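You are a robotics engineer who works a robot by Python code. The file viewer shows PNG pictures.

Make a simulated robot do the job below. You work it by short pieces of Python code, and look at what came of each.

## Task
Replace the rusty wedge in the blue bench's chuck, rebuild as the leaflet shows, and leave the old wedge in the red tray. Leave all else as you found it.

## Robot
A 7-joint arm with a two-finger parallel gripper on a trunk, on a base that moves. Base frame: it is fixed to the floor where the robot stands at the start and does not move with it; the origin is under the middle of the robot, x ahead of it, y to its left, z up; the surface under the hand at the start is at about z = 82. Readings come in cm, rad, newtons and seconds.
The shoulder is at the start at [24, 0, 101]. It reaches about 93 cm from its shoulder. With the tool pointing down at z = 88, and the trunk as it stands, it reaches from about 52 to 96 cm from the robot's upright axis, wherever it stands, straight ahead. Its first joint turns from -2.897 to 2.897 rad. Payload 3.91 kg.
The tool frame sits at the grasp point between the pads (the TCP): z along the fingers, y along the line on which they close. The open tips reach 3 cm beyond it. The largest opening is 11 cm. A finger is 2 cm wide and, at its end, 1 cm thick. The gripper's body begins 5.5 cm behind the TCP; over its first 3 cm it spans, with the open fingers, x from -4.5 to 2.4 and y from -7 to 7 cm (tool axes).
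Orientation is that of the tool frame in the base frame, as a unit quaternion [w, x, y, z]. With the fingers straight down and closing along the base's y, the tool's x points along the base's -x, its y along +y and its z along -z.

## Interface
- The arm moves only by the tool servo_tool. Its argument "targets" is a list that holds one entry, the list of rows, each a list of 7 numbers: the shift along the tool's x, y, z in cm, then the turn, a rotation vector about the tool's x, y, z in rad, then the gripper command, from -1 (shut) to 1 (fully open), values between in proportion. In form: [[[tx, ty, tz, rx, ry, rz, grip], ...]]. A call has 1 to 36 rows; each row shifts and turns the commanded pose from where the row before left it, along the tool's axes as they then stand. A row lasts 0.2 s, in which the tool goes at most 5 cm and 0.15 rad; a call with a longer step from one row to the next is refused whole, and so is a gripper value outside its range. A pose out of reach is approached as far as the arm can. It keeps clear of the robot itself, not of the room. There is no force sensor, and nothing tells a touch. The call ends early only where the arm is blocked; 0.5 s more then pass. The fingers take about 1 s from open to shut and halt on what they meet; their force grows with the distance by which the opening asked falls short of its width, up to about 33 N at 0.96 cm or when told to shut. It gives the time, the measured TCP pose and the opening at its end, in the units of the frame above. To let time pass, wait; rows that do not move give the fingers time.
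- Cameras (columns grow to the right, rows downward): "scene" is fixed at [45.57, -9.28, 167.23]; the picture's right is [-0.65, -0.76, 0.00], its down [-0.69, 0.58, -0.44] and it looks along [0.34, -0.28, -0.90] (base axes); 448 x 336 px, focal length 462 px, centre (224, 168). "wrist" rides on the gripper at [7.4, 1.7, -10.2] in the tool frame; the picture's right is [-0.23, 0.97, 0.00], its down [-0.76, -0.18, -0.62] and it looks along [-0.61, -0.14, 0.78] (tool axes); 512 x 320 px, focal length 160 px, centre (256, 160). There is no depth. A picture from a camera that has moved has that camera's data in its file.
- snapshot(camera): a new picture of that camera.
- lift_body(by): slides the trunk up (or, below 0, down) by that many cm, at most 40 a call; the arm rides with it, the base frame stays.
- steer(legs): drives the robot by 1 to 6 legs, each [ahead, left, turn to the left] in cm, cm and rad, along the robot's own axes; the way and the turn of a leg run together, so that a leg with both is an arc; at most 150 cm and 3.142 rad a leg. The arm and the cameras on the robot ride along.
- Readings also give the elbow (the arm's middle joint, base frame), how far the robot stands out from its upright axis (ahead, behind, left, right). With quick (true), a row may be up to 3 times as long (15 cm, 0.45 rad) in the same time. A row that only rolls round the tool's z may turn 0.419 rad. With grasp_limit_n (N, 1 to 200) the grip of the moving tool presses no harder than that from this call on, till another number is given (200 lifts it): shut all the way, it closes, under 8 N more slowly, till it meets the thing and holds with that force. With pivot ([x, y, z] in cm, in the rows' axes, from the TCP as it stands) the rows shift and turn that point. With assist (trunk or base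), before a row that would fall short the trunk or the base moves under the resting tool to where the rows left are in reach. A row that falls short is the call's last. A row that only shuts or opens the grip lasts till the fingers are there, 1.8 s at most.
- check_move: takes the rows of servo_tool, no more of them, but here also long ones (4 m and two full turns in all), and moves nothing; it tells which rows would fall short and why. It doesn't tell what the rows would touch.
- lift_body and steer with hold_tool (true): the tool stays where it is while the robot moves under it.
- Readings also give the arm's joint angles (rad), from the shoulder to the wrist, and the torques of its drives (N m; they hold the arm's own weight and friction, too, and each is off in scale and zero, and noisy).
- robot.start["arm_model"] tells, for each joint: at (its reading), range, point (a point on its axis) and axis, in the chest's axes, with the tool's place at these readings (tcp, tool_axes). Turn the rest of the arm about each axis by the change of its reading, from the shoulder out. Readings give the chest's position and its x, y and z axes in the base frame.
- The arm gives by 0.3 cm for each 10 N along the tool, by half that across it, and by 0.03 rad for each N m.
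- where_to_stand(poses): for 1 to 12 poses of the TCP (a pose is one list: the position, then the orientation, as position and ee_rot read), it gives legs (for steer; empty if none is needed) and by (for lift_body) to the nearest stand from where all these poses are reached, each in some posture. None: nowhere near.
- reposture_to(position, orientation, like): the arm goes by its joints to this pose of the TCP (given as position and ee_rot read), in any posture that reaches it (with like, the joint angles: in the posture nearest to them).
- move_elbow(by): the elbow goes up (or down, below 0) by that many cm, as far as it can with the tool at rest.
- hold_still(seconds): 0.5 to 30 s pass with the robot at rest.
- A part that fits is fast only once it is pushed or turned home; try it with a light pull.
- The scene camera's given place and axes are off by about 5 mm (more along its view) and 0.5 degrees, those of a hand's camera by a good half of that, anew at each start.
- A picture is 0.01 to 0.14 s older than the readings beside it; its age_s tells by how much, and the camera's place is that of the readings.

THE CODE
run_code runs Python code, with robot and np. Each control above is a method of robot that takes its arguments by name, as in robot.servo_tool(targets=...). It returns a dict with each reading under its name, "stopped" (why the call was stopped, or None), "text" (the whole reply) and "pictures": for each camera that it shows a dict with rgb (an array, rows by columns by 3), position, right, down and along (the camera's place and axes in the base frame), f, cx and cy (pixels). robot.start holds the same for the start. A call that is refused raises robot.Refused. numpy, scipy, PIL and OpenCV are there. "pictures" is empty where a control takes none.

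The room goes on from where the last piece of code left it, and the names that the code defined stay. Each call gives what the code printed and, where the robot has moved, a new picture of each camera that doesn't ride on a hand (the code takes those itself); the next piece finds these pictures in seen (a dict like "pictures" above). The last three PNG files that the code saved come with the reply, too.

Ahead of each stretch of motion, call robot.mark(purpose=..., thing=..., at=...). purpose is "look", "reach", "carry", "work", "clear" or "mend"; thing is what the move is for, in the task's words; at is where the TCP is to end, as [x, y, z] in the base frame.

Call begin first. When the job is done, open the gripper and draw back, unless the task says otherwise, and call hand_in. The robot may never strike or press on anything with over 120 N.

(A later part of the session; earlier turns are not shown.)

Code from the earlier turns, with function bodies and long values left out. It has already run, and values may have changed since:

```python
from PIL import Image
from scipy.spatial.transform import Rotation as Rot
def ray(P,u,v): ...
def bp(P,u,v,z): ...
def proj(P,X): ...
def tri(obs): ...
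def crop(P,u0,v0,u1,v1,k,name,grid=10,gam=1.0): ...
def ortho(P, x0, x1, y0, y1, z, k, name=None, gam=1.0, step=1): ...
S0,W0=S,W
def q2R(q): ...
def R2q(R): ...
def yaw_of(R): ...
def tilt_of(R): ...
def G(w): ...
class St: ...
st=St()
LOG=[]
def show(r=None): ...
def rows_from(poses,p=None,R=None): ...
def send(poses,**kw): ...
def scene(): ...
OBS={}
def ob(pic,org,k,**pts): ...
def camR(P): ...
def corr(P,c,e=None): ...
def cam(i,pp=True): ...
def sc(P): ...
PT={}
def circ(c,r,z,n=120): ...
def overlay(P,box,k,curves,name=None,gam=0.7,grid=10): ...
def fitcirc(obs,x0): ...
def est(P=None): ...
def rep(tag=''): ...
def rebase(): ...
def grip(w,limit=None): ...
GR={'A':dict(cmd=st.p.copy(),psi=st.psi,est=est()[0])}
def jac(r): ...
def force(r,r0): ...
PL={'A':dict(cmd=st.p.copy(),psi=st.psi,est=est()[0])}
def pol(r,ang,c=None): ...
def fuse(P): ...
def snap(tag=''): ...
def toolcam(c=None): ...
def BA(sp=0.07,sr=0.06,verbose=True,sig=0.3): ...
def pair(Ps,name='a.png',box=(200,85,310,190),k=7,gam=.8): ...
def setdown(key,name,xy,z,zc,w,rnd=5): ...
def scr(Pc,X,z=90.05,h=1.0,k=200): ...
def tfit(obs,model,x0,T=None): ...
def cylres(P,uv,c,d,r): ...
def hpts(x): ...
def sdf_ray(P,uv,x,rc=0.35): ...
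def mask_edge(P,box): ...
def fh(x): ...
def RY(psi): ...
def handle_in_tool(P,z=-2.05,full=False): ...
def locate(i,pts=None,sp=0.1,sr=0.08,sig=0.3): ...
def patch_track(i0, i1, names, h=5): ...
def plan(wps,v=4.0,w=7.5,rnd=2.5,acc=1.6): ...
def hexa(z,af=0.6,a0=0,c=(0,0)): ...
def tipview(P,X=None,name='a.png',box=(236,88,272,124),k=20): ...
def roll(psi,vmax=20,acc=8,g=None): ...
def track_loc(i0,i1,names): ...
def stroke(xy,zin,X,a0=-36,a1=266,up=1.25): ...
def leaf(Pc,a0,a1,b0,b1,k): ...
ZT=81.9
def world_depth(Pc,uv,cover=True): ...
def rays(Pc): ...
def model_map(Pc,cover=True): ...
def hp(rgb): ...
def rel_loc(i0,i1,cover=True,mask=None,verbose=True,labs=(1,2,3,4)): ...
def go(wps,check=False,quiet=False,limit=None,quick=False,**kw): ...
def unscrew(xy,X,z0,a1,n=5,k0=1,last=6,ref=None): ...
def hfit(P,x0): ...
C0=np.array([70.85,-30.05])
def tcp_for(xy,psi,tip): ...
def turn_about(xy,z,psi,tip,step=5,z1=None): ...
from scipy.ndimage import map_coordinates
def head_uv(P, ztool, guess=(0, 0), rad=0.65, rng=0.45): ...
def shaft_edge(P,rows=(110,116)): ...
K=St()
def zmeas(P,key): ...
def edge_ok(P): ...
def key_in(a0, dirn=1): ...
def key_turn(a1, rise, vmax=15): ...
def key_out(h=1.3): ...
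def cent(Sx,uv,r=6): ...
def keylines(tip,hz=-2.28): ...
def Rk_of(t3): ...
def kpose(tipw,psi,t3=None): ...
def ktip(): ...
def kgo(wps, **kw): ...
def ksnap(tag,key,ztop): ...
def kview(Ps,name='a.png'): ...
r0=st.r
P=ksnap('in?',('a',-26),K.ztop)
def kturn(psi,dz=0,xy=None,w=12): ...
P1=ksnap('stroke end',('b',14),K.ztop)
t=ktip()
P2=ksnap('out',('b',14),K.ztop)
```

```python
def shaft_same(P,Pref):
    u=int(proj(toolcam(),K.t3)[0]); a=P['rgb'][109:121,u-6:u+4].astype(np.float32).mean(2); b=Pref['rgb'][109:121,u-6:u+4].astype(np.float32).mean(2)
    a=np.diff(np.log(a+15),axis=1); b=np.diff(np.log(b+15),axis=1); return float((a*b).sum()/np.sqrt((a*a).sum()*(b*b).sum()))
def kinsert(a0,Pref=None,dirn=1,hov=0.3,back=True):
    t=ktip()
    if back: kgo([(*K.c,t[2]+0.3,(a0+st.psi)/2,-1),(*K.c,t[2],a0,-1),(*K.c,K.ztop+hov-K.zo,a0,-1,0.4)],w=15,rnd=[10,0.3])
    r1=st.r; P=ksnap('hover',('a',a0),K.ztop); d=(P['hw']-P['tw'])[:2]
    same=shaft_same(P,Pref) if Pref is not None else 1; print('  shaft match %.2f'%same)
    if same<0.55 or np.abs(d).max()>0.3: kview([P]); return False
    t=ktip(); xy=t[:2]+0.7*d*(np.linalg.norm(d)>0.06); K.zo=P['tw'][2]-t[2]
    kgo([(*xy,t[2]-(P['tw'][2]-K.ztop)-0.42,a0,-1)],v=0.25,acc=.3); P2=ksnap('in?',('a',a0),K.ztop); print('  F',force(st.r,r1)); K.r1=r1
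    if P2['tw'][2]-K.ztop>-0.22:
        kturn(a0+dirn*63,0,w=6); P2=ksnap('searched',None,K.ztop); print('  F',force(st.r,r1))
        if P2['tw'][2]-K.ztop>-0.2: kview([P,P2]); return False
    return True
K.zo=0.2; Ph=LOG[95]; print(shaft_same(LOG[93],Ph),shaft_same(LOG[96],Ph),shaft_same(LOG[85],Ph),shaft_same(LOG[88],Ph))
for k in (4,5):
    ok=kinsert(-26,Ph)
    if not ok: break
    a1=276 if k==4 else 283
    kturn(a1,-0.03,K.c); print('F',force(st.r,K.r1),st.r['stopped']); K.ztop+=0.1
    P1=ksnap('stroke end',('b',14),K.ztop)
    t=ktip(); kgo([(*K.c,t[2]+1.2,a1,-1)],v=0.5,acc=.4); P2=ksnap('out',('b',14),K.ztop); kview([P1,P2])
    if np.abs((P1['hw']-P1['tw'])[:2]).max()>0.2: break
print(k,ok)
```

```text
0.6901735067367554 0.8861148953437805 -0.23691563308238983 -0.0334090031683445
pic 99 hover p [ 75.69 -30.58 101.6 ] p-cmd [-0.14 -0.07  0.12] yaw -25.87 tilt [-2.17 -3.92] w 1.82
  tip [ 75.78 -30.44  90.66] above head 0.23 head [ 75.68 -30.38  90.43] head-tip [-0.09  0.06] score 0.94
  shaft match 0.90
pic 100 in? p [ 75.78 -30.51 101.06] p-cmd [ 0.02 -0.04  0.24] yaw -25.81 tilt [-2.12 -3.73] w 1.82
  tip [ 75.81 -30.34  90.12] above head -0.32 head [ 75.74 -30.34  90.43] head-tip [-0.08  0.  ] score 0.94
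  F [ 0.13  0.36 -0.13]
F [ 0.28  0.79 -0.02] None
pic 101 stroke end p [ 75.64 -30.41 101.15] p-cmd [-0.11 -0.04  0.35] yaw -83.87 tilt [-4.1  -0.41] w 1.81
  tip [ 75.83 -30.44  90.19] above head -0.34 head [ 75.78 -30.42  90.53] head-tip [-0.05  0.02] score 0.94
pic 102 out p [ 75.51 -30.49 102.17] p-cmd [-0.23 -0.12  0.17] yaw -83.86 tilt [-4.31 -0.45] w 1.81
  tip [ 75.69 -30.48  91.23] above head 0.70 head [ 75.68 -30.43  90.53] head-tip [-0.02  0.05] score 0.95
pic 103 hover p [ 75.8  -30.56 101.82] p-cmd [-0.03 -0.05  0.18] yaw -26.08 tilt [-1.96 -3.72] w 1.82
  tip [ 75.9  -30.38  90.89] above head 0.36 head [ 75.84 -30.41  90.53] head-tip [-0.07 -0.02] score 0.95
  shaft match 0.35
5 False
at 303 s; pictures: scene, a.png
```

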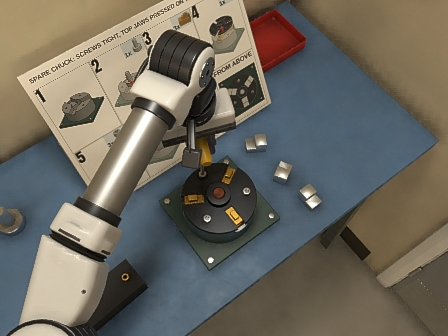

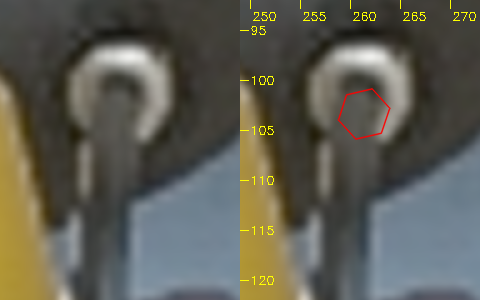

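```python
K.t3=np.array([-0.07,0.94,10.9])
ok=kinsert(-26,None,back=False)
if ok:
    kturn(285,-0.1,K.c); print('F',force(st.r,K.r1),st.r['stopped'],st.r['joint angles'][6]); K.ztop+=0.08
    P1=ksnap('stroke end',('b',14),K.ztop)
    t=ktip(); kgo([(*K.c,t[2]+1.3,285,-1)],v=0.5,acc=.4); P2=ksnap('out',('b',14),K.ztop); kview([P1,P2])
for j in (87,97,101,len(LOG)-2): p,R=rel_loc(87,j,verbose=False); print(j,p+R.apply(K.t3 if j>90 else [0,0,10.94]))
```

```text
pic 104 hover p [ 75.8  -30.56 101.82] p-cmd [-0.03 -0.05  0.18] yaw -26.08 tilt [-1.96 -3.72] w 1.82
  tip [ 75.9  -30.43  90.89] above head 0.36 head [ 75.84 -30.41  90.53] head-tip [-0.07  0.02] score 0.95
  shaft match 1.00
pic 105 in? p [ 75.81 -30.55 101.07] p-cmd [ 0.03 -0.02  0.21] yaw -25.93 tilt [-1.92 -3.58] w 1.82
  tip [ 75.89 -30.4   90.11] above head -0.42 head [ 75.81 -30.31  90.53] head-tip [-0.08  0.09] score 0.94
  F [ 1.    1.01 -0.94]
F [-0.18  0.69 -0.32] None -2.955
pic 106 stroke end p [ 75.68 -30.48 101.11] p-cmd [-0.07 -0.09  0.35] yaw -75.08 tilt [-3.81 -0.62] w 1.81
  tip [ 75.86 -30.39  90.21] above head -0.40 head [ 75.78 -30.38  90.62] head-tip [-0.08  0.01] score 0.95
pic 107 out p [ 75.64 -30.38 102.31] p-cmd [-0.11  0.02  0.25] yaw -75.29 tilt [-3.84 -0.92] w 1.81
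  tip [ 75.84 -30.4   91.39] above head 0.78 head [ 75.68 -30.47  90.62] head-tip [-0.16 -0.07] score 0.95
87 [ 75.76 -30.38  90.  ]
97 [ 75.74 -30.43  90.05]
101 [ 75.82 -30.46  90.17]
106 [ 75.84 -30.39  90.25]
at 311 s; pictures: scene, a.png
```

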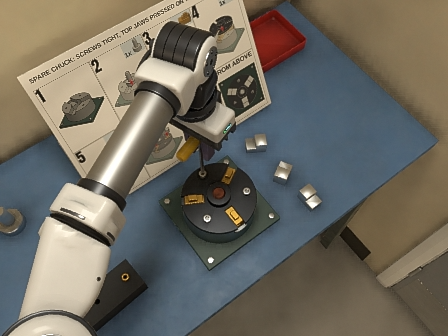

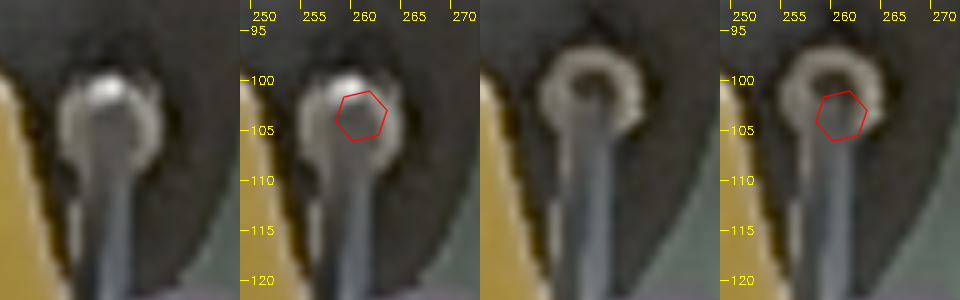

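```python
K.t3=np.array([-0.1,0.9,10.9]); KB=np.array([70.53,-8.70])
robot.mark(purpose='carry',thing='hex key',at=[70.5,-8.7,93.4])
t=ktip(); c=KB+[0.1,0.0]
kgo([(t[0],t[1]+2,92.8,265,-1),(*c,91.5,91.25,-1),(*c,87.25,91.25,-1,1.0)],w=13,rnd=[1.5,2.5]); show(); r0=st.r
def ksnap(tag,key,ztop,rad=0.65):
    P=snap(tag); i=len(LOG)-1; p,R=P['p'],P['Rc']
    if key in K.ref:
        pv,Rv=rel_loc(K.ref[key],i,verbose=False); p=(p+pv)/2
    tw=p+R.apply(K.t3); g=R.inv().apply(np.r_[tw[:2],ztop]-p)
    h,s=head_uv(P,g[2],g[:2],rad=rad); hw=p+R.apply(h)
    print('  tip',tw,'above %.2f'%(tw[2]-ztop),'head',hw,'head-tip',(hw-tw)[:2],'score %.2f'%s)
    P['tw']=tw; P['hw']=hw; P['h']=h; return P
P=ksnap('over bush',None,87.1,rad=0.6); kview([P])
S9=scene(); print('F rise',cent(S9,OBS['sF']['S'])-cent(S0,OBS['sF']['S']),proj(cam('S'),PT['sF']+[0,0,.5])-proj(cam('S'),PT['sF']))
```

```text
t 316.2 pos [70.6  -9.02 98.38] d [-0.18 -0.28  0.19] yaw 91.68 tilt [ 3.81 -0.51] w 1.81 stop None
   q [-0.77  1.66  1.4   1.93  1.49  1.67  0.38] tau [ 0.01 14.13 -9.2  -0.6   0.03 -0.1   0.03] elb [52.13, 22.55, 113.74] chest [13.98, 0.01, 110.01]
pic 108 over bush p [70.6  -9.06 98.47] p-cmd [-0.18 -0.31  0.28] yaw 91.52 tilt [ 3.89 -0.39] w 1.81
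  tip [70.44 -9.05 87.53] above 0.43 head [70.54 -8.76 87.1 ] head-tip [0.1  0.29] score 0.92
F rise [ 0.04 -1.28] [-0.1  -1.17]
at 316 s; pictures: scene, a.png
```

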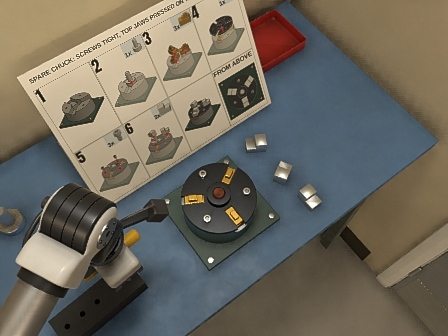

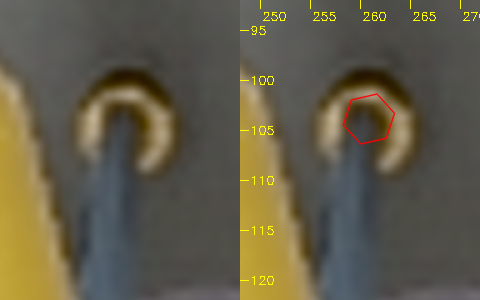

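```python
t=ktip(); kgo([(t[0]+0.07,t[1]+0.2,t[2]-0.2,91.25,-1)],v=0.2,acc=.3)
P=ksnap('over bush',None,87.1,rad=0.6); d=(P['hw']-P['tw'])[:2]; r0=st.r
if np.abs(d).max()<0.13:
    t=ktip(); kgo([(*(t[:2]+0.6*d),t[2]-0.6,91.25,-1)],v=0.25,acc=.3); print('F',force(st.r,r0))
    P2=ksnap('in bush?',None,87.1,rad=0.6); kview([P,P2])
else: kview([P])
```

```text
pic 109 over bush p [70.88 -8.61 98.26] p-cmd [ 0.03 -0.07  0.27] yaw 91.42 tilt [ 3.94 -0.33] w 1.81
  tip [70.73 -8.6  87.32] above 0.22 head [70.66 -8.55 87.09] head-tip [-0.07  0.05] score 0.95
F [-0.69  0.1   0.75]
pic 110 in bush? p [70.62 -8.65 97.66] p-cmd [-0.18 -0.13  0.28] yaw 91.44 tilt [ 3.87 -0.4 ] w 1.81
  tip [70.46 -8.65 86.73] above -0.37 head [70.49 -8.62 87.1 ] head-tip [0.03 0.03] score 0.95
at 318 s; pictures: scene, a.png
```

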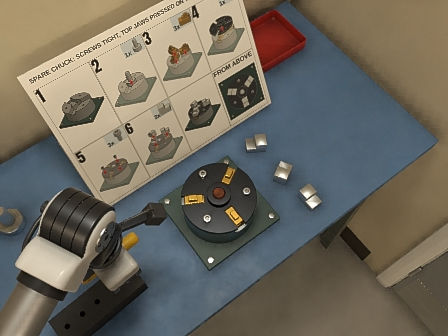

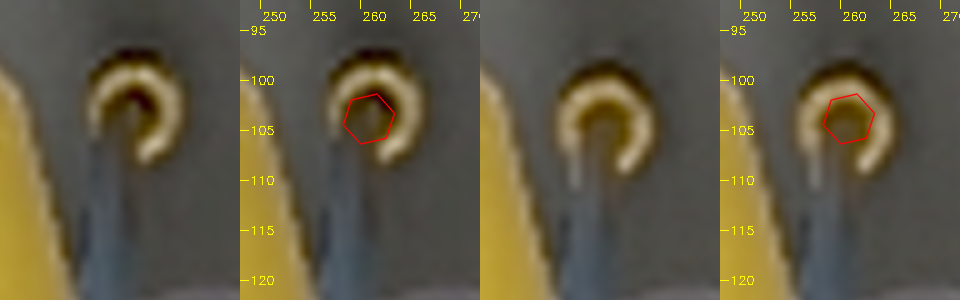

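```python
t=ktip(); c=t[:2]+[0.03,0.0]
kgo([(*c,t[2]-4.2,103,-1)],v=1.0,acc=.5); show(); print('F',force(st.r,r0))
P=snap('key home'); print(P['p']+P['Rc'].apply(K.t3))
Image.fromarray(np.hstack([crop(Sx,40,240,160,336,5,None,gam=.7) for Sx in (S9,scene())])).save('a.png')
```

```text
t 320.2 pos [70.68 -8.58 93.32] d [-0.15 -0.1   0.13] yaw 103.30 tilt [4.04 0.31] w 1.81 stop None
   q [-0.79  1.6   1.49  1.95  1.58  1.61  0.17] tau [-0.04 14.14 -8.81 -0.49  0.03  0.18  0.04] elb [51.69, 22.96, 111.43] chest [13.97, 0.0, 110.01]
F [ 0.3  -0.94  0.26]
pic 111 key home p [70.67 -8.6  93.44] p-cmd [-0.16 -0.12  0.25] yaw 103.16 tilt [3.94 0.31] w 1.81
[70.52 -8.65 82.5 ]
at 320 s; pictures: scene, a.png
```

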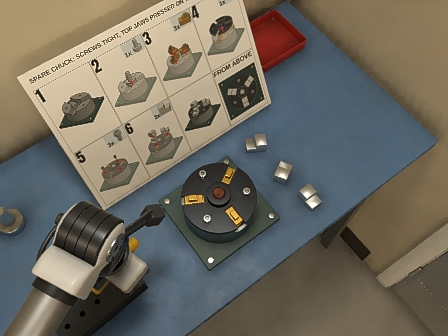

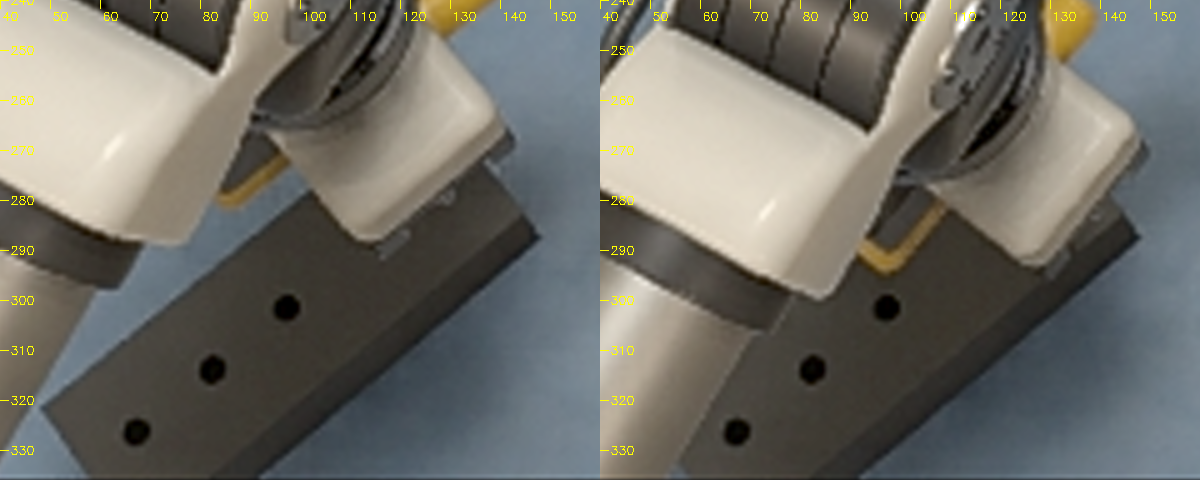

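```python
kturn(181.25,-0.08,w=12); P=snap('key parked'); PL['key']=dict(tip=ktip(),pic=len(LOG)-1)
robot.mark(purpose='clear',thing='hex key',at=[70.5,-8.7,101])
grip(3.6); P1=snap('key released')
st.p=st.p+[-0.12,-0.07,0.23]
def go(wps,check=False,quiet=False,limit=None,quick=False,**kw):
    out=plan(wps,**kw); dR=(RY(st.psi).inv()*st.R).as_rotvec(); nb=min(len(out),max(3,int(np.linalg.norm(dR)/0.02)+1))
    poses=[(o[:3],RY(o[3])*Rot.from_rotvec(dR*max(0,1-(j+1)/nb)),float(np.clip(o[4],-1,1))) for j,o in enumerate(out)]
    if check:
        c=robot.check_move(targets=[rows_from(poses[:36])]); print(len(poses),c['text']); return
    k={}
    if limit: k['grasp_limit_n']=limit
    if quick: k['quick']=True
    r=send(poses,**k); st.psi=out[-1][3]
    if not quiet: show()
    elif r['stopped']: show()
    return r
SL=np.array([68.64,-25.53]); SF=np.array([75.82,-30.39]); SR=np.array([68.02,-34.22])
robot.mark(purpose='reach',thing='left cover screw',at=[*SL,92.65])
go([(70.53,-8.7,101.6,181.25,G(3.6)),(69.5,-17,101.6,135,G(3.0)),(*SL,98,91.25,G(2.6)),(*SL,94.3,91.25,G(2.6),1.0)],rnd=[1.0,4,2.0],w=8)
P=snap('above sL'); print(head_uv(P,P['p'][2]-90.57)); pair([P1,P],box=(205,70,295,190),k=6)
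```

```text
pic 112 key parked p [70.54 -8.44 93.37] p-cmd [-0.16 -0.09  0.26] yaw -178.64 tilt [-0.06  3.79] w 1.82
pic 113 key released p [70.57 -8.41 93.35] p-cmd [-0.12 -0.07  0.24] yaw -178.52 tilt [0.31 4.09] w 3.57
t 328.2 pos [ 68.5  -25.58  94.2 ] d [-0.14 -0.05 -0.1 ] yaw 91.46 tilt [ 0. -0.] w 2.58 stop None
   q [-0.35  1.62  1.49  1.74  1.51  1.64  0.15] tau [ 0.5  15.61 -9.29  0.49 -0.04 -0.06  0.02] elb [58.86, 8.9, 112.06] chest [13.92, -0.04, 109.81]
pic 114 above sL p [ 68.59 -25.55  94.19] p-cmd [-0.05 -0.02 -0.11] yaw 91.40 tilt [-0.05  0.16] w 2.58
(array([-0.11, -0.01,  3.62]), np.float64(0.8638203024914959))
at 328 s; pictures: scene, a.png
```

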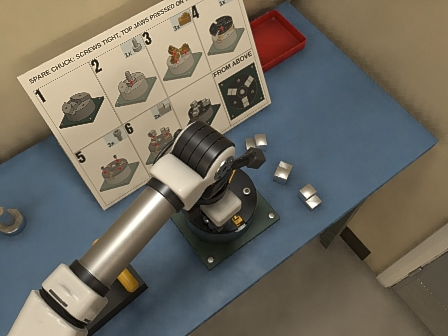

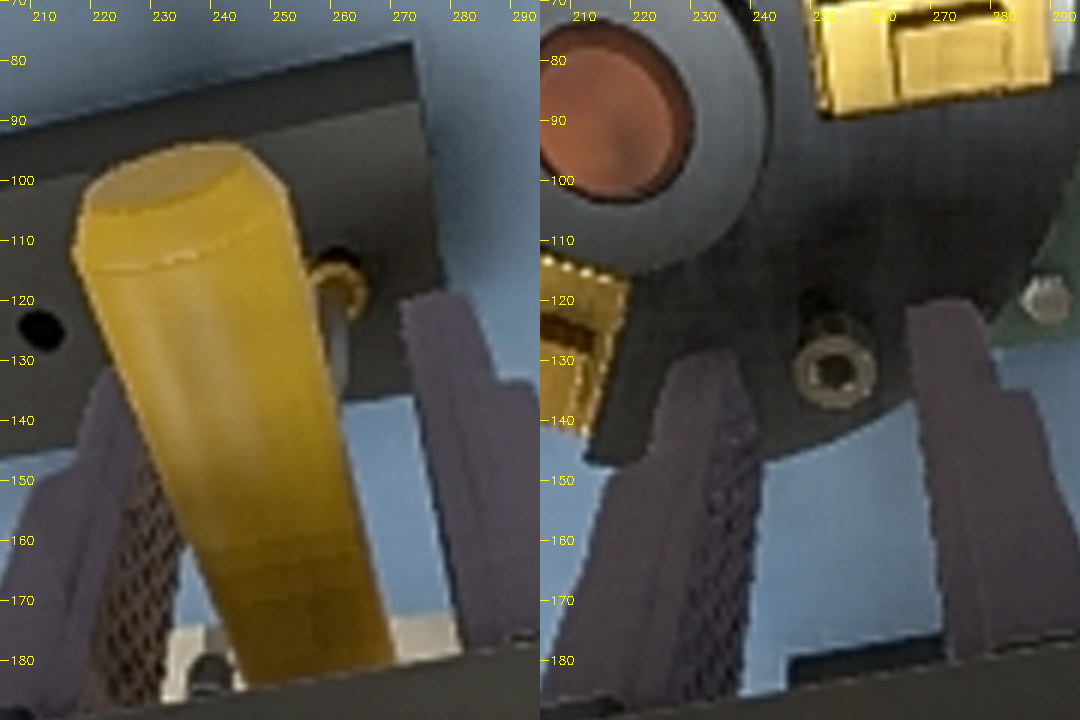

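```python
def tool_to_world(v): return RY(st.psi).apply([v[0],v[1],0])[:2]
xy=st.p[:2]+tool_to_world([-0.1,-0.01])
go([(*xy,92.72,91.25,G(2.0))],v=0.7,acc=.6,quiet=True); r0=st.r
grip(None); P1=snap('sL gripped'); print('F',force(st.r,r0),head_uv(P1,P1['p'][2]-90.57)); GR['sL']=dict(cmd=st.p.copy(),est=P1['p'],pic=len(LOG)-1)
robot.mark(purpose='carry',thing='left cover screw',at=[70.37,3.37,89.2])
go([(*xy,93.7,91.25,-1)],v=0.4,acc=.4,quiet=True); P2=snap('sL lifted'); print('F',force(st.r,r0),head_uv(P2,P1['p'][2]-90.57))
pair([P1,P2],box=(225,100,285,160),k=8)
```

```text
pic 115 sL gripped p [ 68.63 -25.56  92.76] p-cmd [-0.02 -0.13  0.04] yaw 91.41 tilt [-0.14  0.19] w 1.16
F [-2.12 -0.37 -0.05] (array([-0.11,  0.01,  2.19]), np.float64(0.41183433359811705))
pic 116 sL lifted p [ 68.69 -25.35  93.76] p-cmd [0.04 0.07 0.06] yaw 91.42 tilt [0.   0.19] w 1.15
F [-0.13 -0.34 -0.26] (array([-0.17,  0.07,  2.19]), np.float64(0.31094893527486883))
at 331 s; pictures: scene, a.png
```

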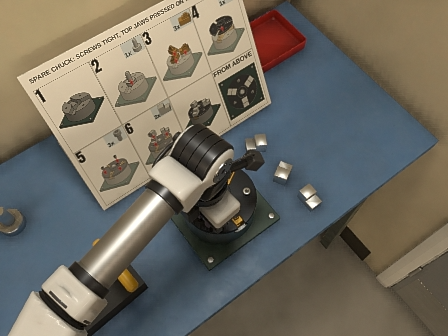

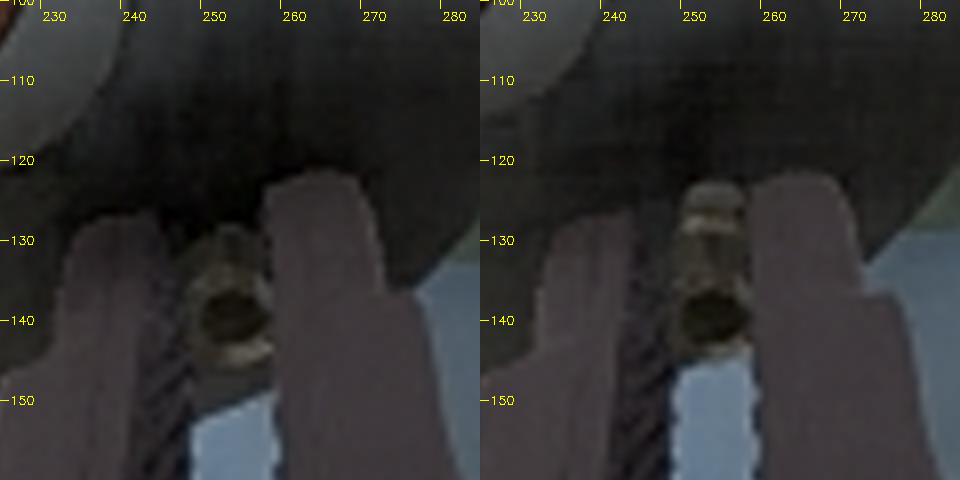

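```python
def hole_uv(P,ztool,guess=(0,0),rad=0.45,a=(-70,100),rng=0.5):
    T=toolcam(); g=np.log(P['rgb'].astype(float).mean(2)+12)
    ang=np.radians(np.arange(a[0],a[1],10)); cs=np.stack([np.cos(ang),np.sin(ang),0*ang],1)
    gx=np.arange(-rng,rng+.001,0.02); XX,YY=np.meshgrid(gx+guess[0],gx+guess[1],indexing='ij'); Cc=np.stack([XX,YY,np.full(XX.shape,ztool)],-1)
    def samp(r):
        uv=proj(T,Cc[:,:,None,:]+r*cs); return map_coordinates(g,[uv[...,1]-.5,uv[...,0]-.5],order=1)
    s=(samp(rad+0.07)-samp(rad-0.07)).mean(-1); i,j=np.unravel_index(s.argmax(),s.shape); return Cc[i,j],s.max()
def sview(Ps,curves,name='a.png',box=(240,106,270,146),k=12,gam=.55):
    ims=[]
    for P in Ps:
        T=toolcam(); T['rgb']=P['rgb']; ims+=[crop(P,*box,k,None,gam=gam,grid=0),overlay(T,box,k,curves(P),gam=gam,grid=5)]
    Image.fromarray(np.hstack(ims)).save(name)
H={n:PT[n][:2].copy() for n in ('h1','h2','h3')}; ZB=86.25
def to_hole(n,sx):
    c=H[n]-tool_to_world(sx)
    go([(*st.p[:2],97,91.25,-1,2.0),(69.8,-14.5,103.2,91.25,-1),(*c,103.2,91.25,-1),(*c,91.25,91.25,-1,1.5)],rnd=[2,4,4] if n=='h3' else [2,4,2.5],quiet=True)
    return snap('over '+n)
sx=np.array([-0.12,0.03])
P=to_hole('h3',sx); h,s=hole_uv(P,P['p'][2]-ZB); print(h,s)
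sview([P2,P],lambda Q:[circ(sx,0.4,4.6),circ(sx,0.65,2.2),circ(h,0.45,h[2])])
```

```text
pic 117 over h3 p [70.35  3.16 91.07] p-cmd [-0.05 -0.1  -0.18] yaw 91.28 tilt [-0.05  0.24] w 1.15
[-0.18 -0.02  4.82] 0.9031122267000223
at 335 s; pictures: scene, a.png
```

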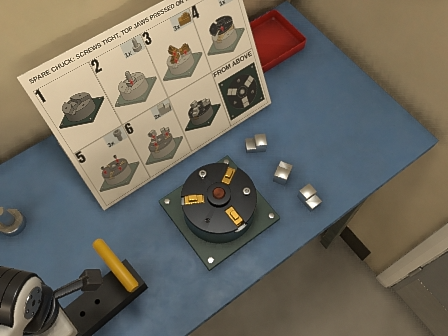

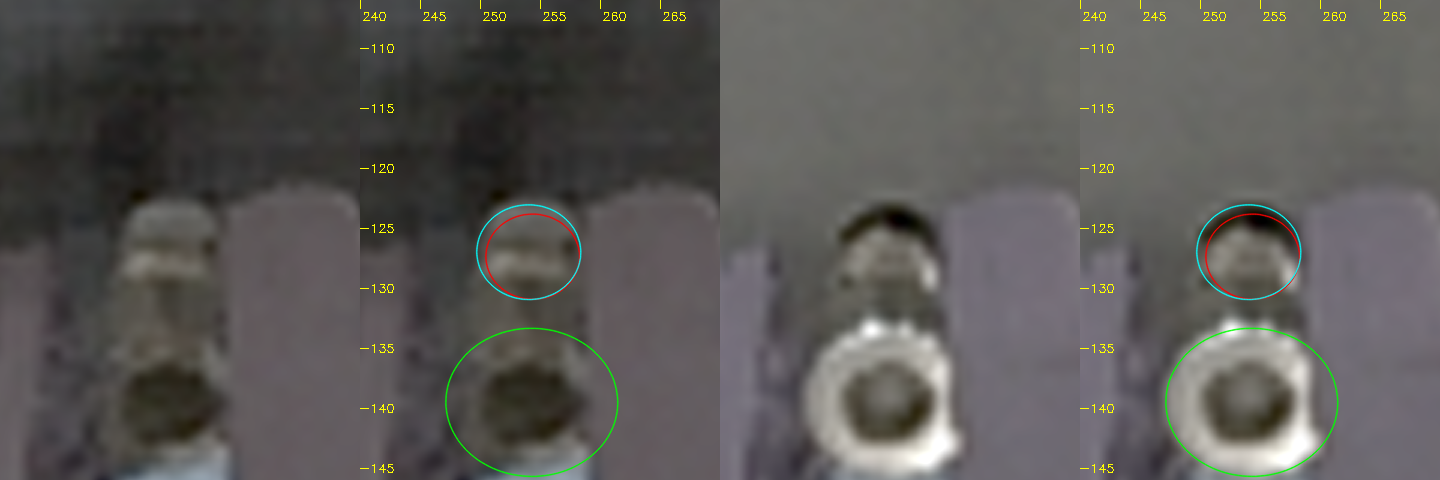

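```python
def put_screw(n,P,h,sx):
    r0=st.r; xy=st.p[:2]+0.7*tool_to_world(h[:2]-sx); z=st.p[2]-(P['p'][2]-89.33)
    go([(*xy,z,91.25,-1)],v=0.4,acc=.4,quiet=True); P1=snap('in '+n); F=force(st.r,r0); print('F',F); PL[n]=dict(cmd=st.p.copy(),est=P1['p'],pic=len(LOG)-1)
    if P1['p'][2]>89.6 or F[2]>8: return None
    robot.mark(purpose='clear',thing='cover screw',at=[*xy,93]); grip(2.4); return snap('released '+n)
def to_screw(xy,name):
    robot.mark(purpose='reach',thing=name,at=[*xy,92.7])
    go([(*st.p[:2],101.8,91.25,G(2.4)),(69.8,-14,101.8,91.25,G(2.6)),(*xy,98.5,91.25,G(2.6)),(*xy,94.35,91.25,G(2.6),1.0)],rnd=[2.5,4,2.5],quiet=True)
    P=snap('above '+name); h,s=head_uv(P,P['p'][2]-90.57); print(h,s); return P,h
Pr=put_screw('h3',P,h,sx)
if Pr:
    P,h=to_screw(SR,'right cover screw'); sview([Pr,P],lambda Q:[circ(h,0.65,h[2])],box=(236,110,272,150),k=10)
```

```text
pic 118 in h3 p [70.48  3.39 89.64] p-cmd [0.05 0.1  0.13] yaw 91.43 tilt [0.   0.15] w 1.15
F [ 0.61 -0.14 -0.69]
at 337 s; pictures: scene
```

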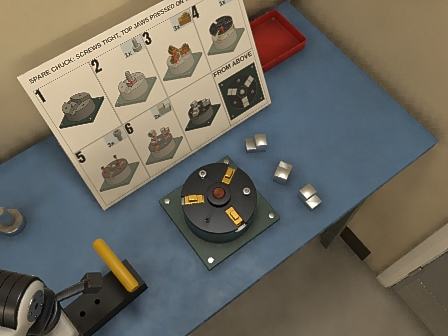

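```python
r0=st.r; go([(*st.p[:2],89.25,91.25,-1)],v=0.3,acc=.4,quiet=True); P1=snap('in h3'); print('F',force(st.r,r0)); PL['h3']=dict(cmd=st.p.copy(),est=P1['p'],pic=len(LOG)-1)
robot.mark(purpose='clear',thing='left cover screw',at=[*st.p[:2],93]); grip(2.4); Pr=snap('released h3')
P,h=to_screw(SR,'right cover screw'); sview([Pr,P],lambda Q:[circ(h,0.65,h[2])],box=(236,110,272,150),k=10)
```

```text
pic 119 in h3 p [70.49  3.38 89.62] p-cmd [0.06 0.09 0.37] yaw 91.43 tilt [0.   0.09] w 1.15
F [-1.03  0.47  8.42]
pic 120 released h3 p [70.52  3.37 89.49] p-cmd [0.08 0.08 0.24] yaw 91.42 tilt [-0.03  0.19] w 2.37
pic 121 above right cover screw p [ 68.15 -34.32  94.62] p-cmd [ 0.13 -0.1   0.27] yaw 91.42 tilt [-0.12  0.01] w 2.58
[-0.29  0.09  4.05] 0.8330016314937743
at 343 s; pictures: scene, a.png
```

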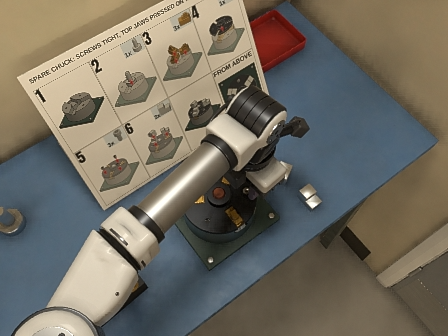

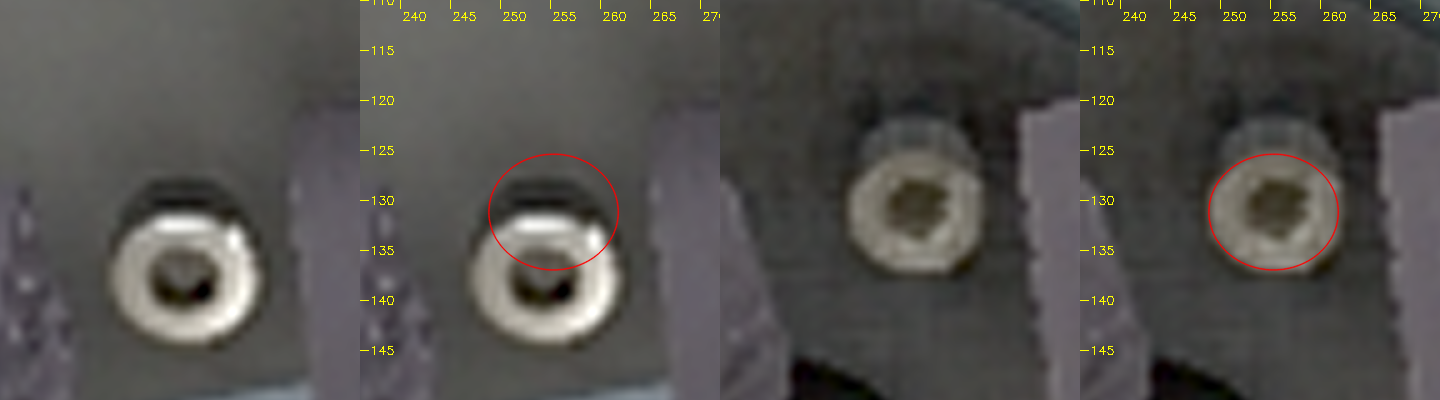

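```python
def pick_screw(key,name,P,h,hole):
    xy=st.p[:2]+0.7*tool_to_world(h[:2]); z=st.p[2]-(P['p'][2]-92.75)
    go([(*xy,z,91.25,G(2.0))],v=0.7,acc=.6,quiet=True); r0=st.r
    Po=snap('open at '+key); h2,s=head_uv(Po,Po['p'][2]-90.57); print('head',h2,s)
    grip(None); P1=snap(key+' gripped'); print('F',force(st.r,r0)); GR[key]=dict(cmd=st.p.copy(),est=P1['p'],pic=len(LOG)-1,h=h2)
    robot.mark(purpose='carry',thing=name,at=[*H[hole],89.6])
    go([(*xy,z+1.0,91.25,-1)],v=0.4,acc=.4,quiet=True); P2=snap(key+' lifted'); print('F',force(st.r,r0))
    pair([Po,P1,P2],box=(235,110,275,155),k=8); return h2
h2=pick_screw('sR','right cover screw',P,h,'h2')
```

```text
pic 122 open at sR p [ 67.97 -34.04  92.58] p-cmd [ 0.02 -0.02  0.1 ] yaw 91.42 tilt [-0.07 -0.05] w 2.06
head [0.45 0.13 2.01] 0.6154084765164938
pic 123 sR gripped p [ 67.97 -34.04  92.58] p-cmd [ 0.02 -0.02  0.1 ] yaw 91.42 tilt [-0.07 -0.05] w 1.17
F [ 0.16 -0.39  0.42]
pic 124 sR lifted p [ 68.05 -34.09  93.46] p-cmd [ 0.1  -0.07 -0.01] yaw 91.45 tilt [-0.08 -0.15] w 1.17
F [-0.07 -0.87 -0.89]
at 346 s; pictures: scene, a.png
```

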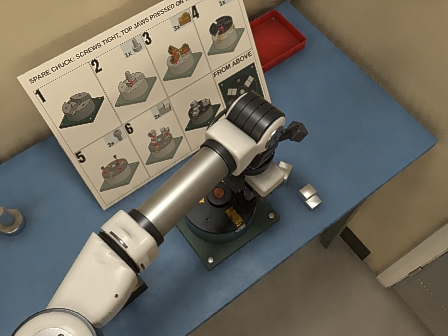

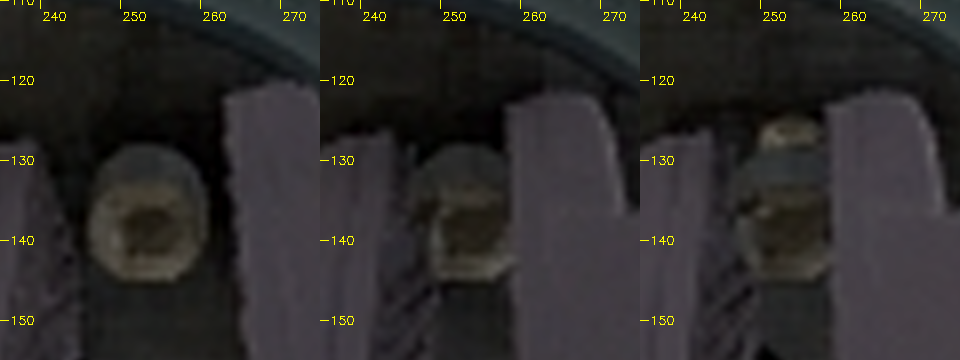

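```python
sx=bp(toolcam(),253.8,139.1,2.07)[:2]; print(sx)
P=to_hole('h2',sx); h,s=hole_uv(P,P['p'][2]-ZB); print(h,s)
sview([P],lambda Q:[circ(sx,0.38,4.3),circ(sx,0.65,2.07),circ(h,0.45,h[2])],k=10)
```

```text
[0.02 0.02]
pic 125 over h2 p [70.33  0.33 91.37] p-cmd [-0.11 -0.04  0.12] yaw 91.41 tilt [-0.04 -0.09] w 1.17
[-0.06 -0.1   5.12] 1.2033889173478087
at 350 s; pictures: scene, a.png
```

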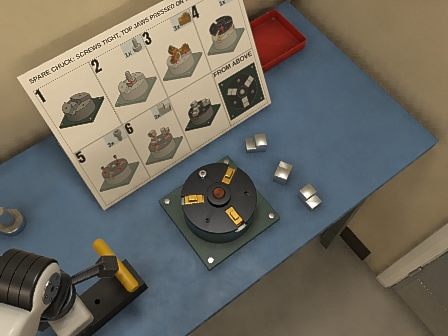

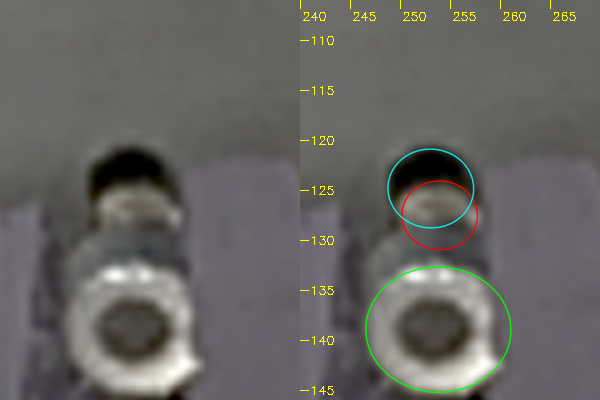

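```python
def put_screw(n,P,h,sx,gain=0.4,z=89.35):
    r0=st.r; xy=st.p[:2]+gain*tool_to_world(h[:2]-sx)
    go([(*xy,st.p[2]-0.5,91.25,-1),(*xy,z,91.25,-1)],v=0.35,acc=.4,rnd=0.3,quiet=True); P1=snap('in '+n); F=force(st.r,r0); print('F',F); PL[n]=dict(cmd=st.p.copy(),est=P1['p'],pic=len(LOG)-1)
    if P1['p'][2]>89.85 or F[2]>12: sview([P1],lambda Q:[]); return None
    robot.mark(purpose='clear',thing='cover screw',at=[*xy,93]); grip(2.4); return snap('released '+n)
Pr=put_screw('h2',P,h,sx)
if Pr:
    P,h=to_screw(SF,'far cover screw'); sview([Pr,P],lambda Q:[circ(h,0.65,h[2])],box=(236,110,272,150),k=10)
```

```text
pic 126 in h2 p [70.53  0.32 89.52] p-cmd [ 0.04 -0.08  0.17] yaw 91.48 tilt [-0.08 -0.01] w 1.17
F [0.71 0.34 4.44]
pic 127 released h2 p [70.56  0.33 89.52] p-cmd [ 0.07 -0.07  0.17] yaw 91.49 tilt [-0.06  0.04] w 2.34
pic 128 above far cover screw p [ 75.84 -30.46  94.25] p-cmd [ 0.02 -0.07 -0.1 ] yaw 91.45 tilt [-0.01  0.14] w 2.54
[-0.11  0.17  3.68] 0.8093390597819832
at 357 s; pictures: scene, a.png
```

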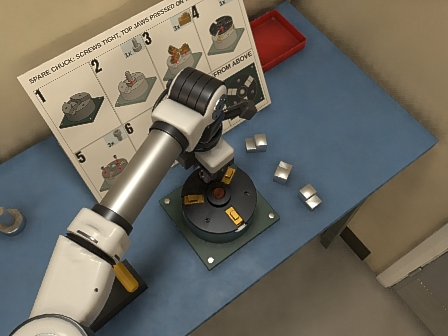

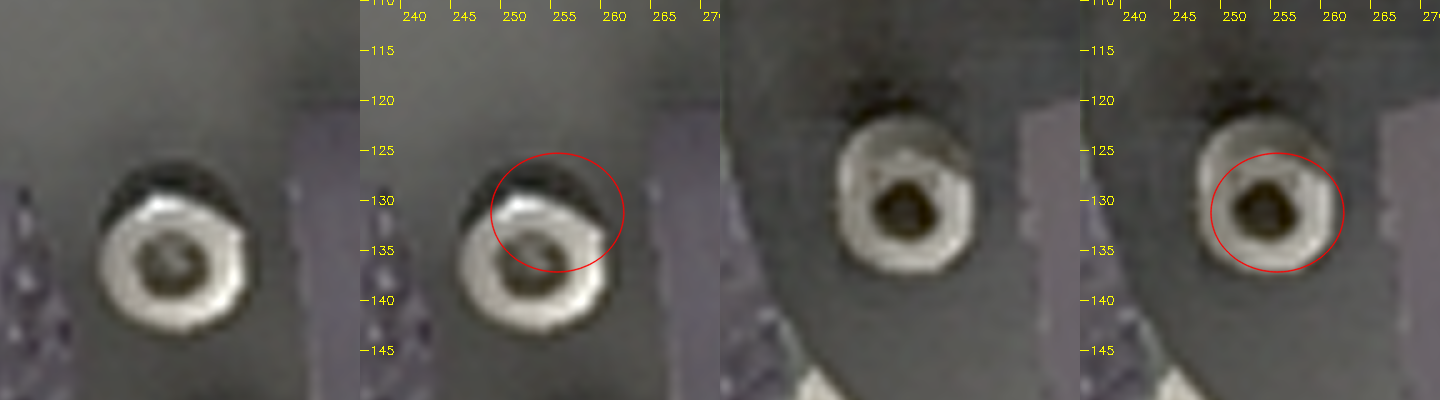

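```python
h=bp(toolcam(),254.5,131.1,3.7); print(h)
h2=pick_screw('sF','far cover screw',P,h,'h1')
```

```text
[-0.06  0.06  3.7 ]
pic 129 open at sF p [ 75.8  -30.46  92.83] p-cmd [ 0.03 -0.12 -0.01] yaw 91.41 tilt [-0.    0.25] w 2.04
head [-0.03  0.13  2.26] 0.9209158084833933
pic 130 sF gripped p [ 75.82 -30.42  92.84] p-cmd [ 0.04 -0.08 -0.  ] yaw 91.47 tilt [-0.01  0.3 ] w 1.19
F [-0.18 -0.13 -1.22]
pic 131 sF lifted p [ 75.9  -30.34  93.92] p-cmd [0.12 0.01 0.07] yaw 91.45 tilt [0.06 0.03] w 1.18
F [ 0.37 -0.62 -0.92]
at 360 s; pictures: scene, a.png
```

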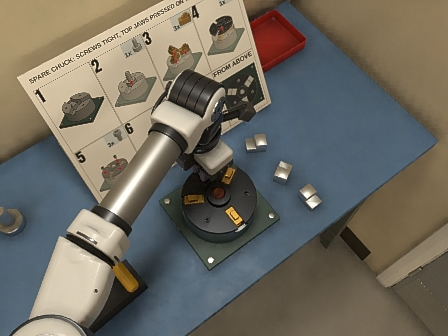

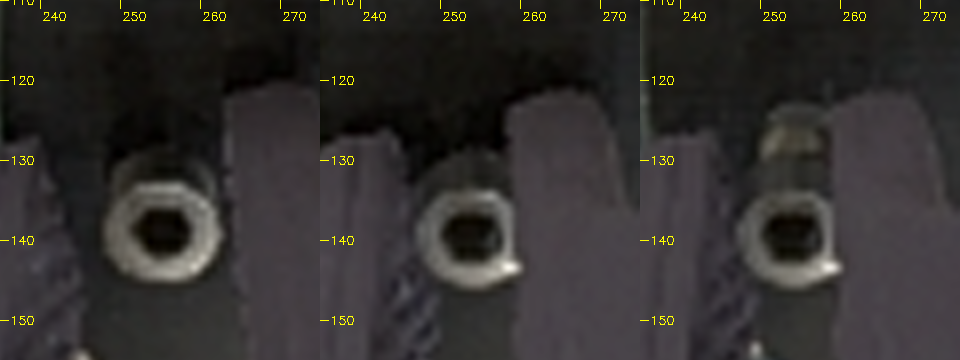

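```python
sx=bp(toolcam(),253.8,139.1,2.27)[:2]; print(sx)
P=to_hole('h1',sx); h,s=hole_uv(P,P['p'][2]-ZB); print(h,s)
sview([P],lambda Q:[circ(sx,0.38,4.5),circ(sx,0.65,2.27),circ(h,0.45,h[2])],k=10)
```

```text
[-0.09 -0.01]
pic 132 over h1 p [70.43 -2.67 91.16] p-cmd [-0.06  0.09 -0.09] yaw 91.41 tilt [0.07 0.23] w 1.18
[-0.08 -0.1   4.91] 1.1018889848042486
at 364 s; pictures: scene, a.png
```

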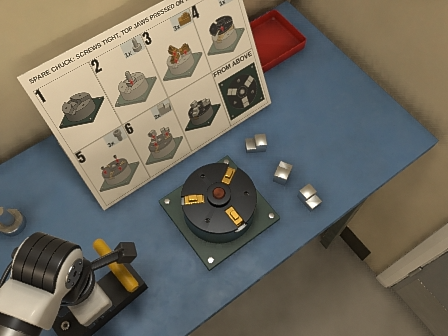

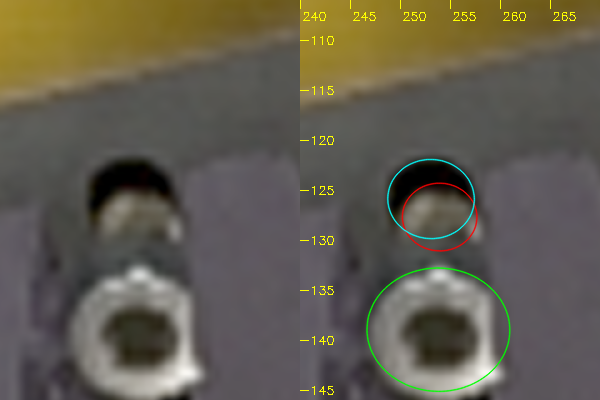

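```python
Pr=put_screw('h1',P,h,sx,gain=0.6,z=89.4)
Sn=scene(); o=crop(Sn,235,0,335,90,9,None,gam=.7); o2=crop(LOG[32],0,70,90,160,9,None,gam=.7); Image.fromarray(np.hstack([o,o2])).save('a.png')
Sc=cam('S')
print('table corners',bp(Sc,1315/3,421/3,ZT),bp(Sc,863/3,3/3,ZT))
for z in (83.5,84.5): print(z,'rim',bp(Sc,830/3,31/3,z),bp(Sc,917/3,116/3,z),bp(Sc,790/3,201/3,z),bp(Sc,752/3,68/3,z))
print('foot',bp(Sc,914/3,139/3,ZT),bp(Sc,793/3,218/3,ZT))
```

```text
pic 133 in h1 p [70.44 -2.74 89.49] p-cmd [-0.1   0.02  0.09] yaw 91.52 tilt [0.05 0.14] w 1.18
F [0.19 0.12 3.14]
pic 134 released h1 p [70.46 -2.74 89.49] p-cmd [-0.08  0.02  0.09] yaw 91.53 tilt [0.01 0.11] w 2.37
table corners [ 52.92 -75.78  81.9 ] [102.44 -79.29  81.9 ]
83.5 rim [100.89 -73.81  83.5 ] [ 90.05 -72.87  83.5 ] [ 90.36 -59.7   83.5 ] [102.03 -66.36  83.5 ]
84.5 rim [100.23 -73.03  84.5 ] [ 89.51 -72.11  84.5 ] [ 89.83 -59.1   84.5 ] [101.36 -65.68  84.5 ]
foot [ 89.39 -72.25  81.9 ] [ 89.88 -59.74  81.9 ]
at 366 s; pictures: scene, a.png
```

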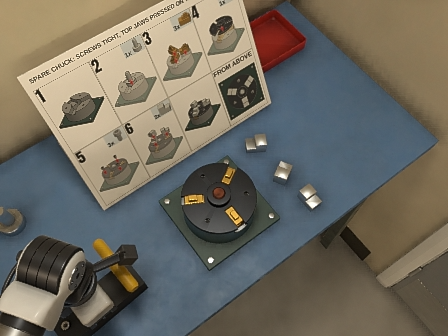

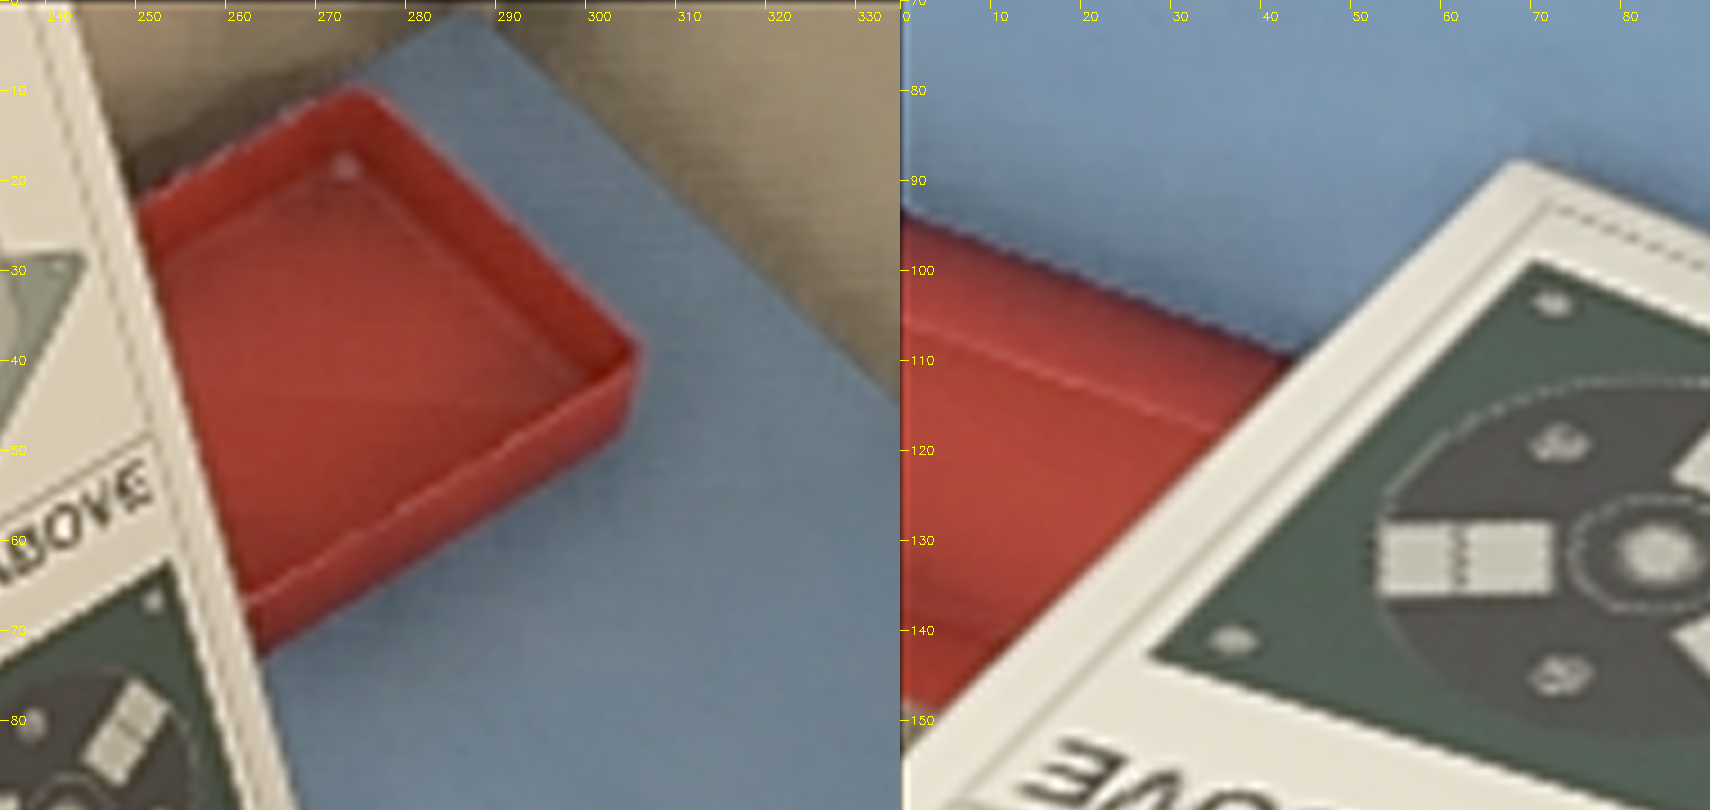

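```python
def pose(x,y,z,psi): return [x,y,z,*map(float,R2q(RY(psi)))]
ps=[pose(93.5,-66.5,89,-4),pose(94.7,2,89,-4),pose(70.4,3.4,89.5,91),pose(60.5,-45,85.3,-4),pose(66,-30,91,-4),pose(68.6,-25.5,103,-30),pose(68,-34.2,103,266),pose(76,-58,85,56)]
print(robot.where_to_stand(poses=ps)['text'])
print(robot.where_to_stand(poses=[pose(95.5,-67.5,89,-4),pose(96.7,2,89,-4),pose(58.5,-45,85.3,-4),pose(64,-30,91,-4)])['text'])
print(st.r['text'])
```

```text
legs: [[22.5, -22.5, 0.0]]
by: -20.0
legs: [[30.0, -22.5, 0.0], [0.0, 0.0, -0.262]]
by: -30.0
time: 366.4
position: [70.43, -2.8, 89.41]
ee_rot: [0.0, 0.717, -0.698, 0.001]
gripper_width: 2.37
joint angles: [-0.908, 1.611, 1.593, 1.937, 1.543, 1.534, 0.515]
joint torques: [0.03, 12.95, -7.67, 0.06, -0.17, -0.03, 0.05]
elbow: [48.89, 26.28, 111.32]
joints allow a turn about the tool's z of: [2.443, -3.491]
trunk travel left (down, up): [-61.5, 6.7]
robot x, y, heading: [-0.26, 0.02, 0.002]
stands out: [76.2, 34.0, 34.0, 34.0]
chest position: [13.89, 0.03, 109.92]
chest axes: [[1.0, 0.0, 0.0002], [0.0, 1.0, 0.0], [-0.0002, 0.0, 1.0]]
at 366 s; pictures: scene
```

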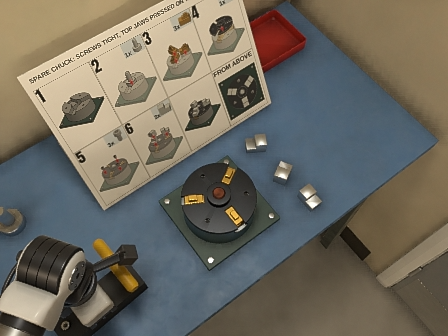

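```python
robot.mark(purpose='reach',thing='cover',at=[*C0,92.75])
go([(*st.p[:2],101.8,91.25,G(2.4)),(70.6,-15,101.8,100,G(4)),(*C0,98.5,115.8,G(5.6))],rnd=[2.5,5]); Pa=snap('above cover, old stand')
r=robot.steer(legs=[[11.3,-30,0]],hold_tool=True); st.r=r; print(r['text'])
Pb=snap('above cover, new stand'); pair([Pa,Pb],box=(180,50,340,190),k=4)
```

```text
t 369.4 pos [ 70.81 -30.04  98.48] d [-0.04  0.01 -0.02] yaw 115.83 tilt [-0.22 -0.13] w 5.58 stop None
   q [-0.22  1.79  1.56  1.55  1.35  1.58 -0.22] tau [-1.1  16.93 -9.01 -0.99  0.05 -0.12  0.  ] elb [59.31, 4.15, 117.95] chest [13.9, 0.03, 109.94]
pic 135 above cover, old stand p [ 70.87 -29.94  98.52] p-cmd [0.02 0.11 0.02] yaw 115.80 tilt [-0.1  -0.01] w 5.58
time: 376.5
position: [70.84, -30.59, 98.5]
ee_rot: [0.002, 0.847, -0.531, 0.0]
gripper_width: 5.58
joint angles: [-1.166, 1.745, 1.374, 2.274, 1.311, 1.604, -0.01]
joint torques: [0.15, 11.7, -7.61, -1.71, -0.01, -0.04, -0.01]
elbow: [52.33, 0.68, 116.89]
trunk travel left (down, up): [-61.4, 6.8]
robot x, y, heading: [11.4, -30.4, 0.001]
stands out: [65.6, 34.0, 37.7, 34.0]
chest position: [25.27, -30.49, 109.93]
chest axes: [[1.0, 0.0, 0.0002], [0.0, 1.0, 0.0003], [-0.0002, -0.0003, 1.0]]
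pic 136 above cover, new stand p [ 70.84 -30.52  98.52] p-cmd [-0.01 -0.47  0.02] yaw 115.84 tilt [-0.13  0.  ] w 5.58
at 377 s; pictures: scene, a.png
```

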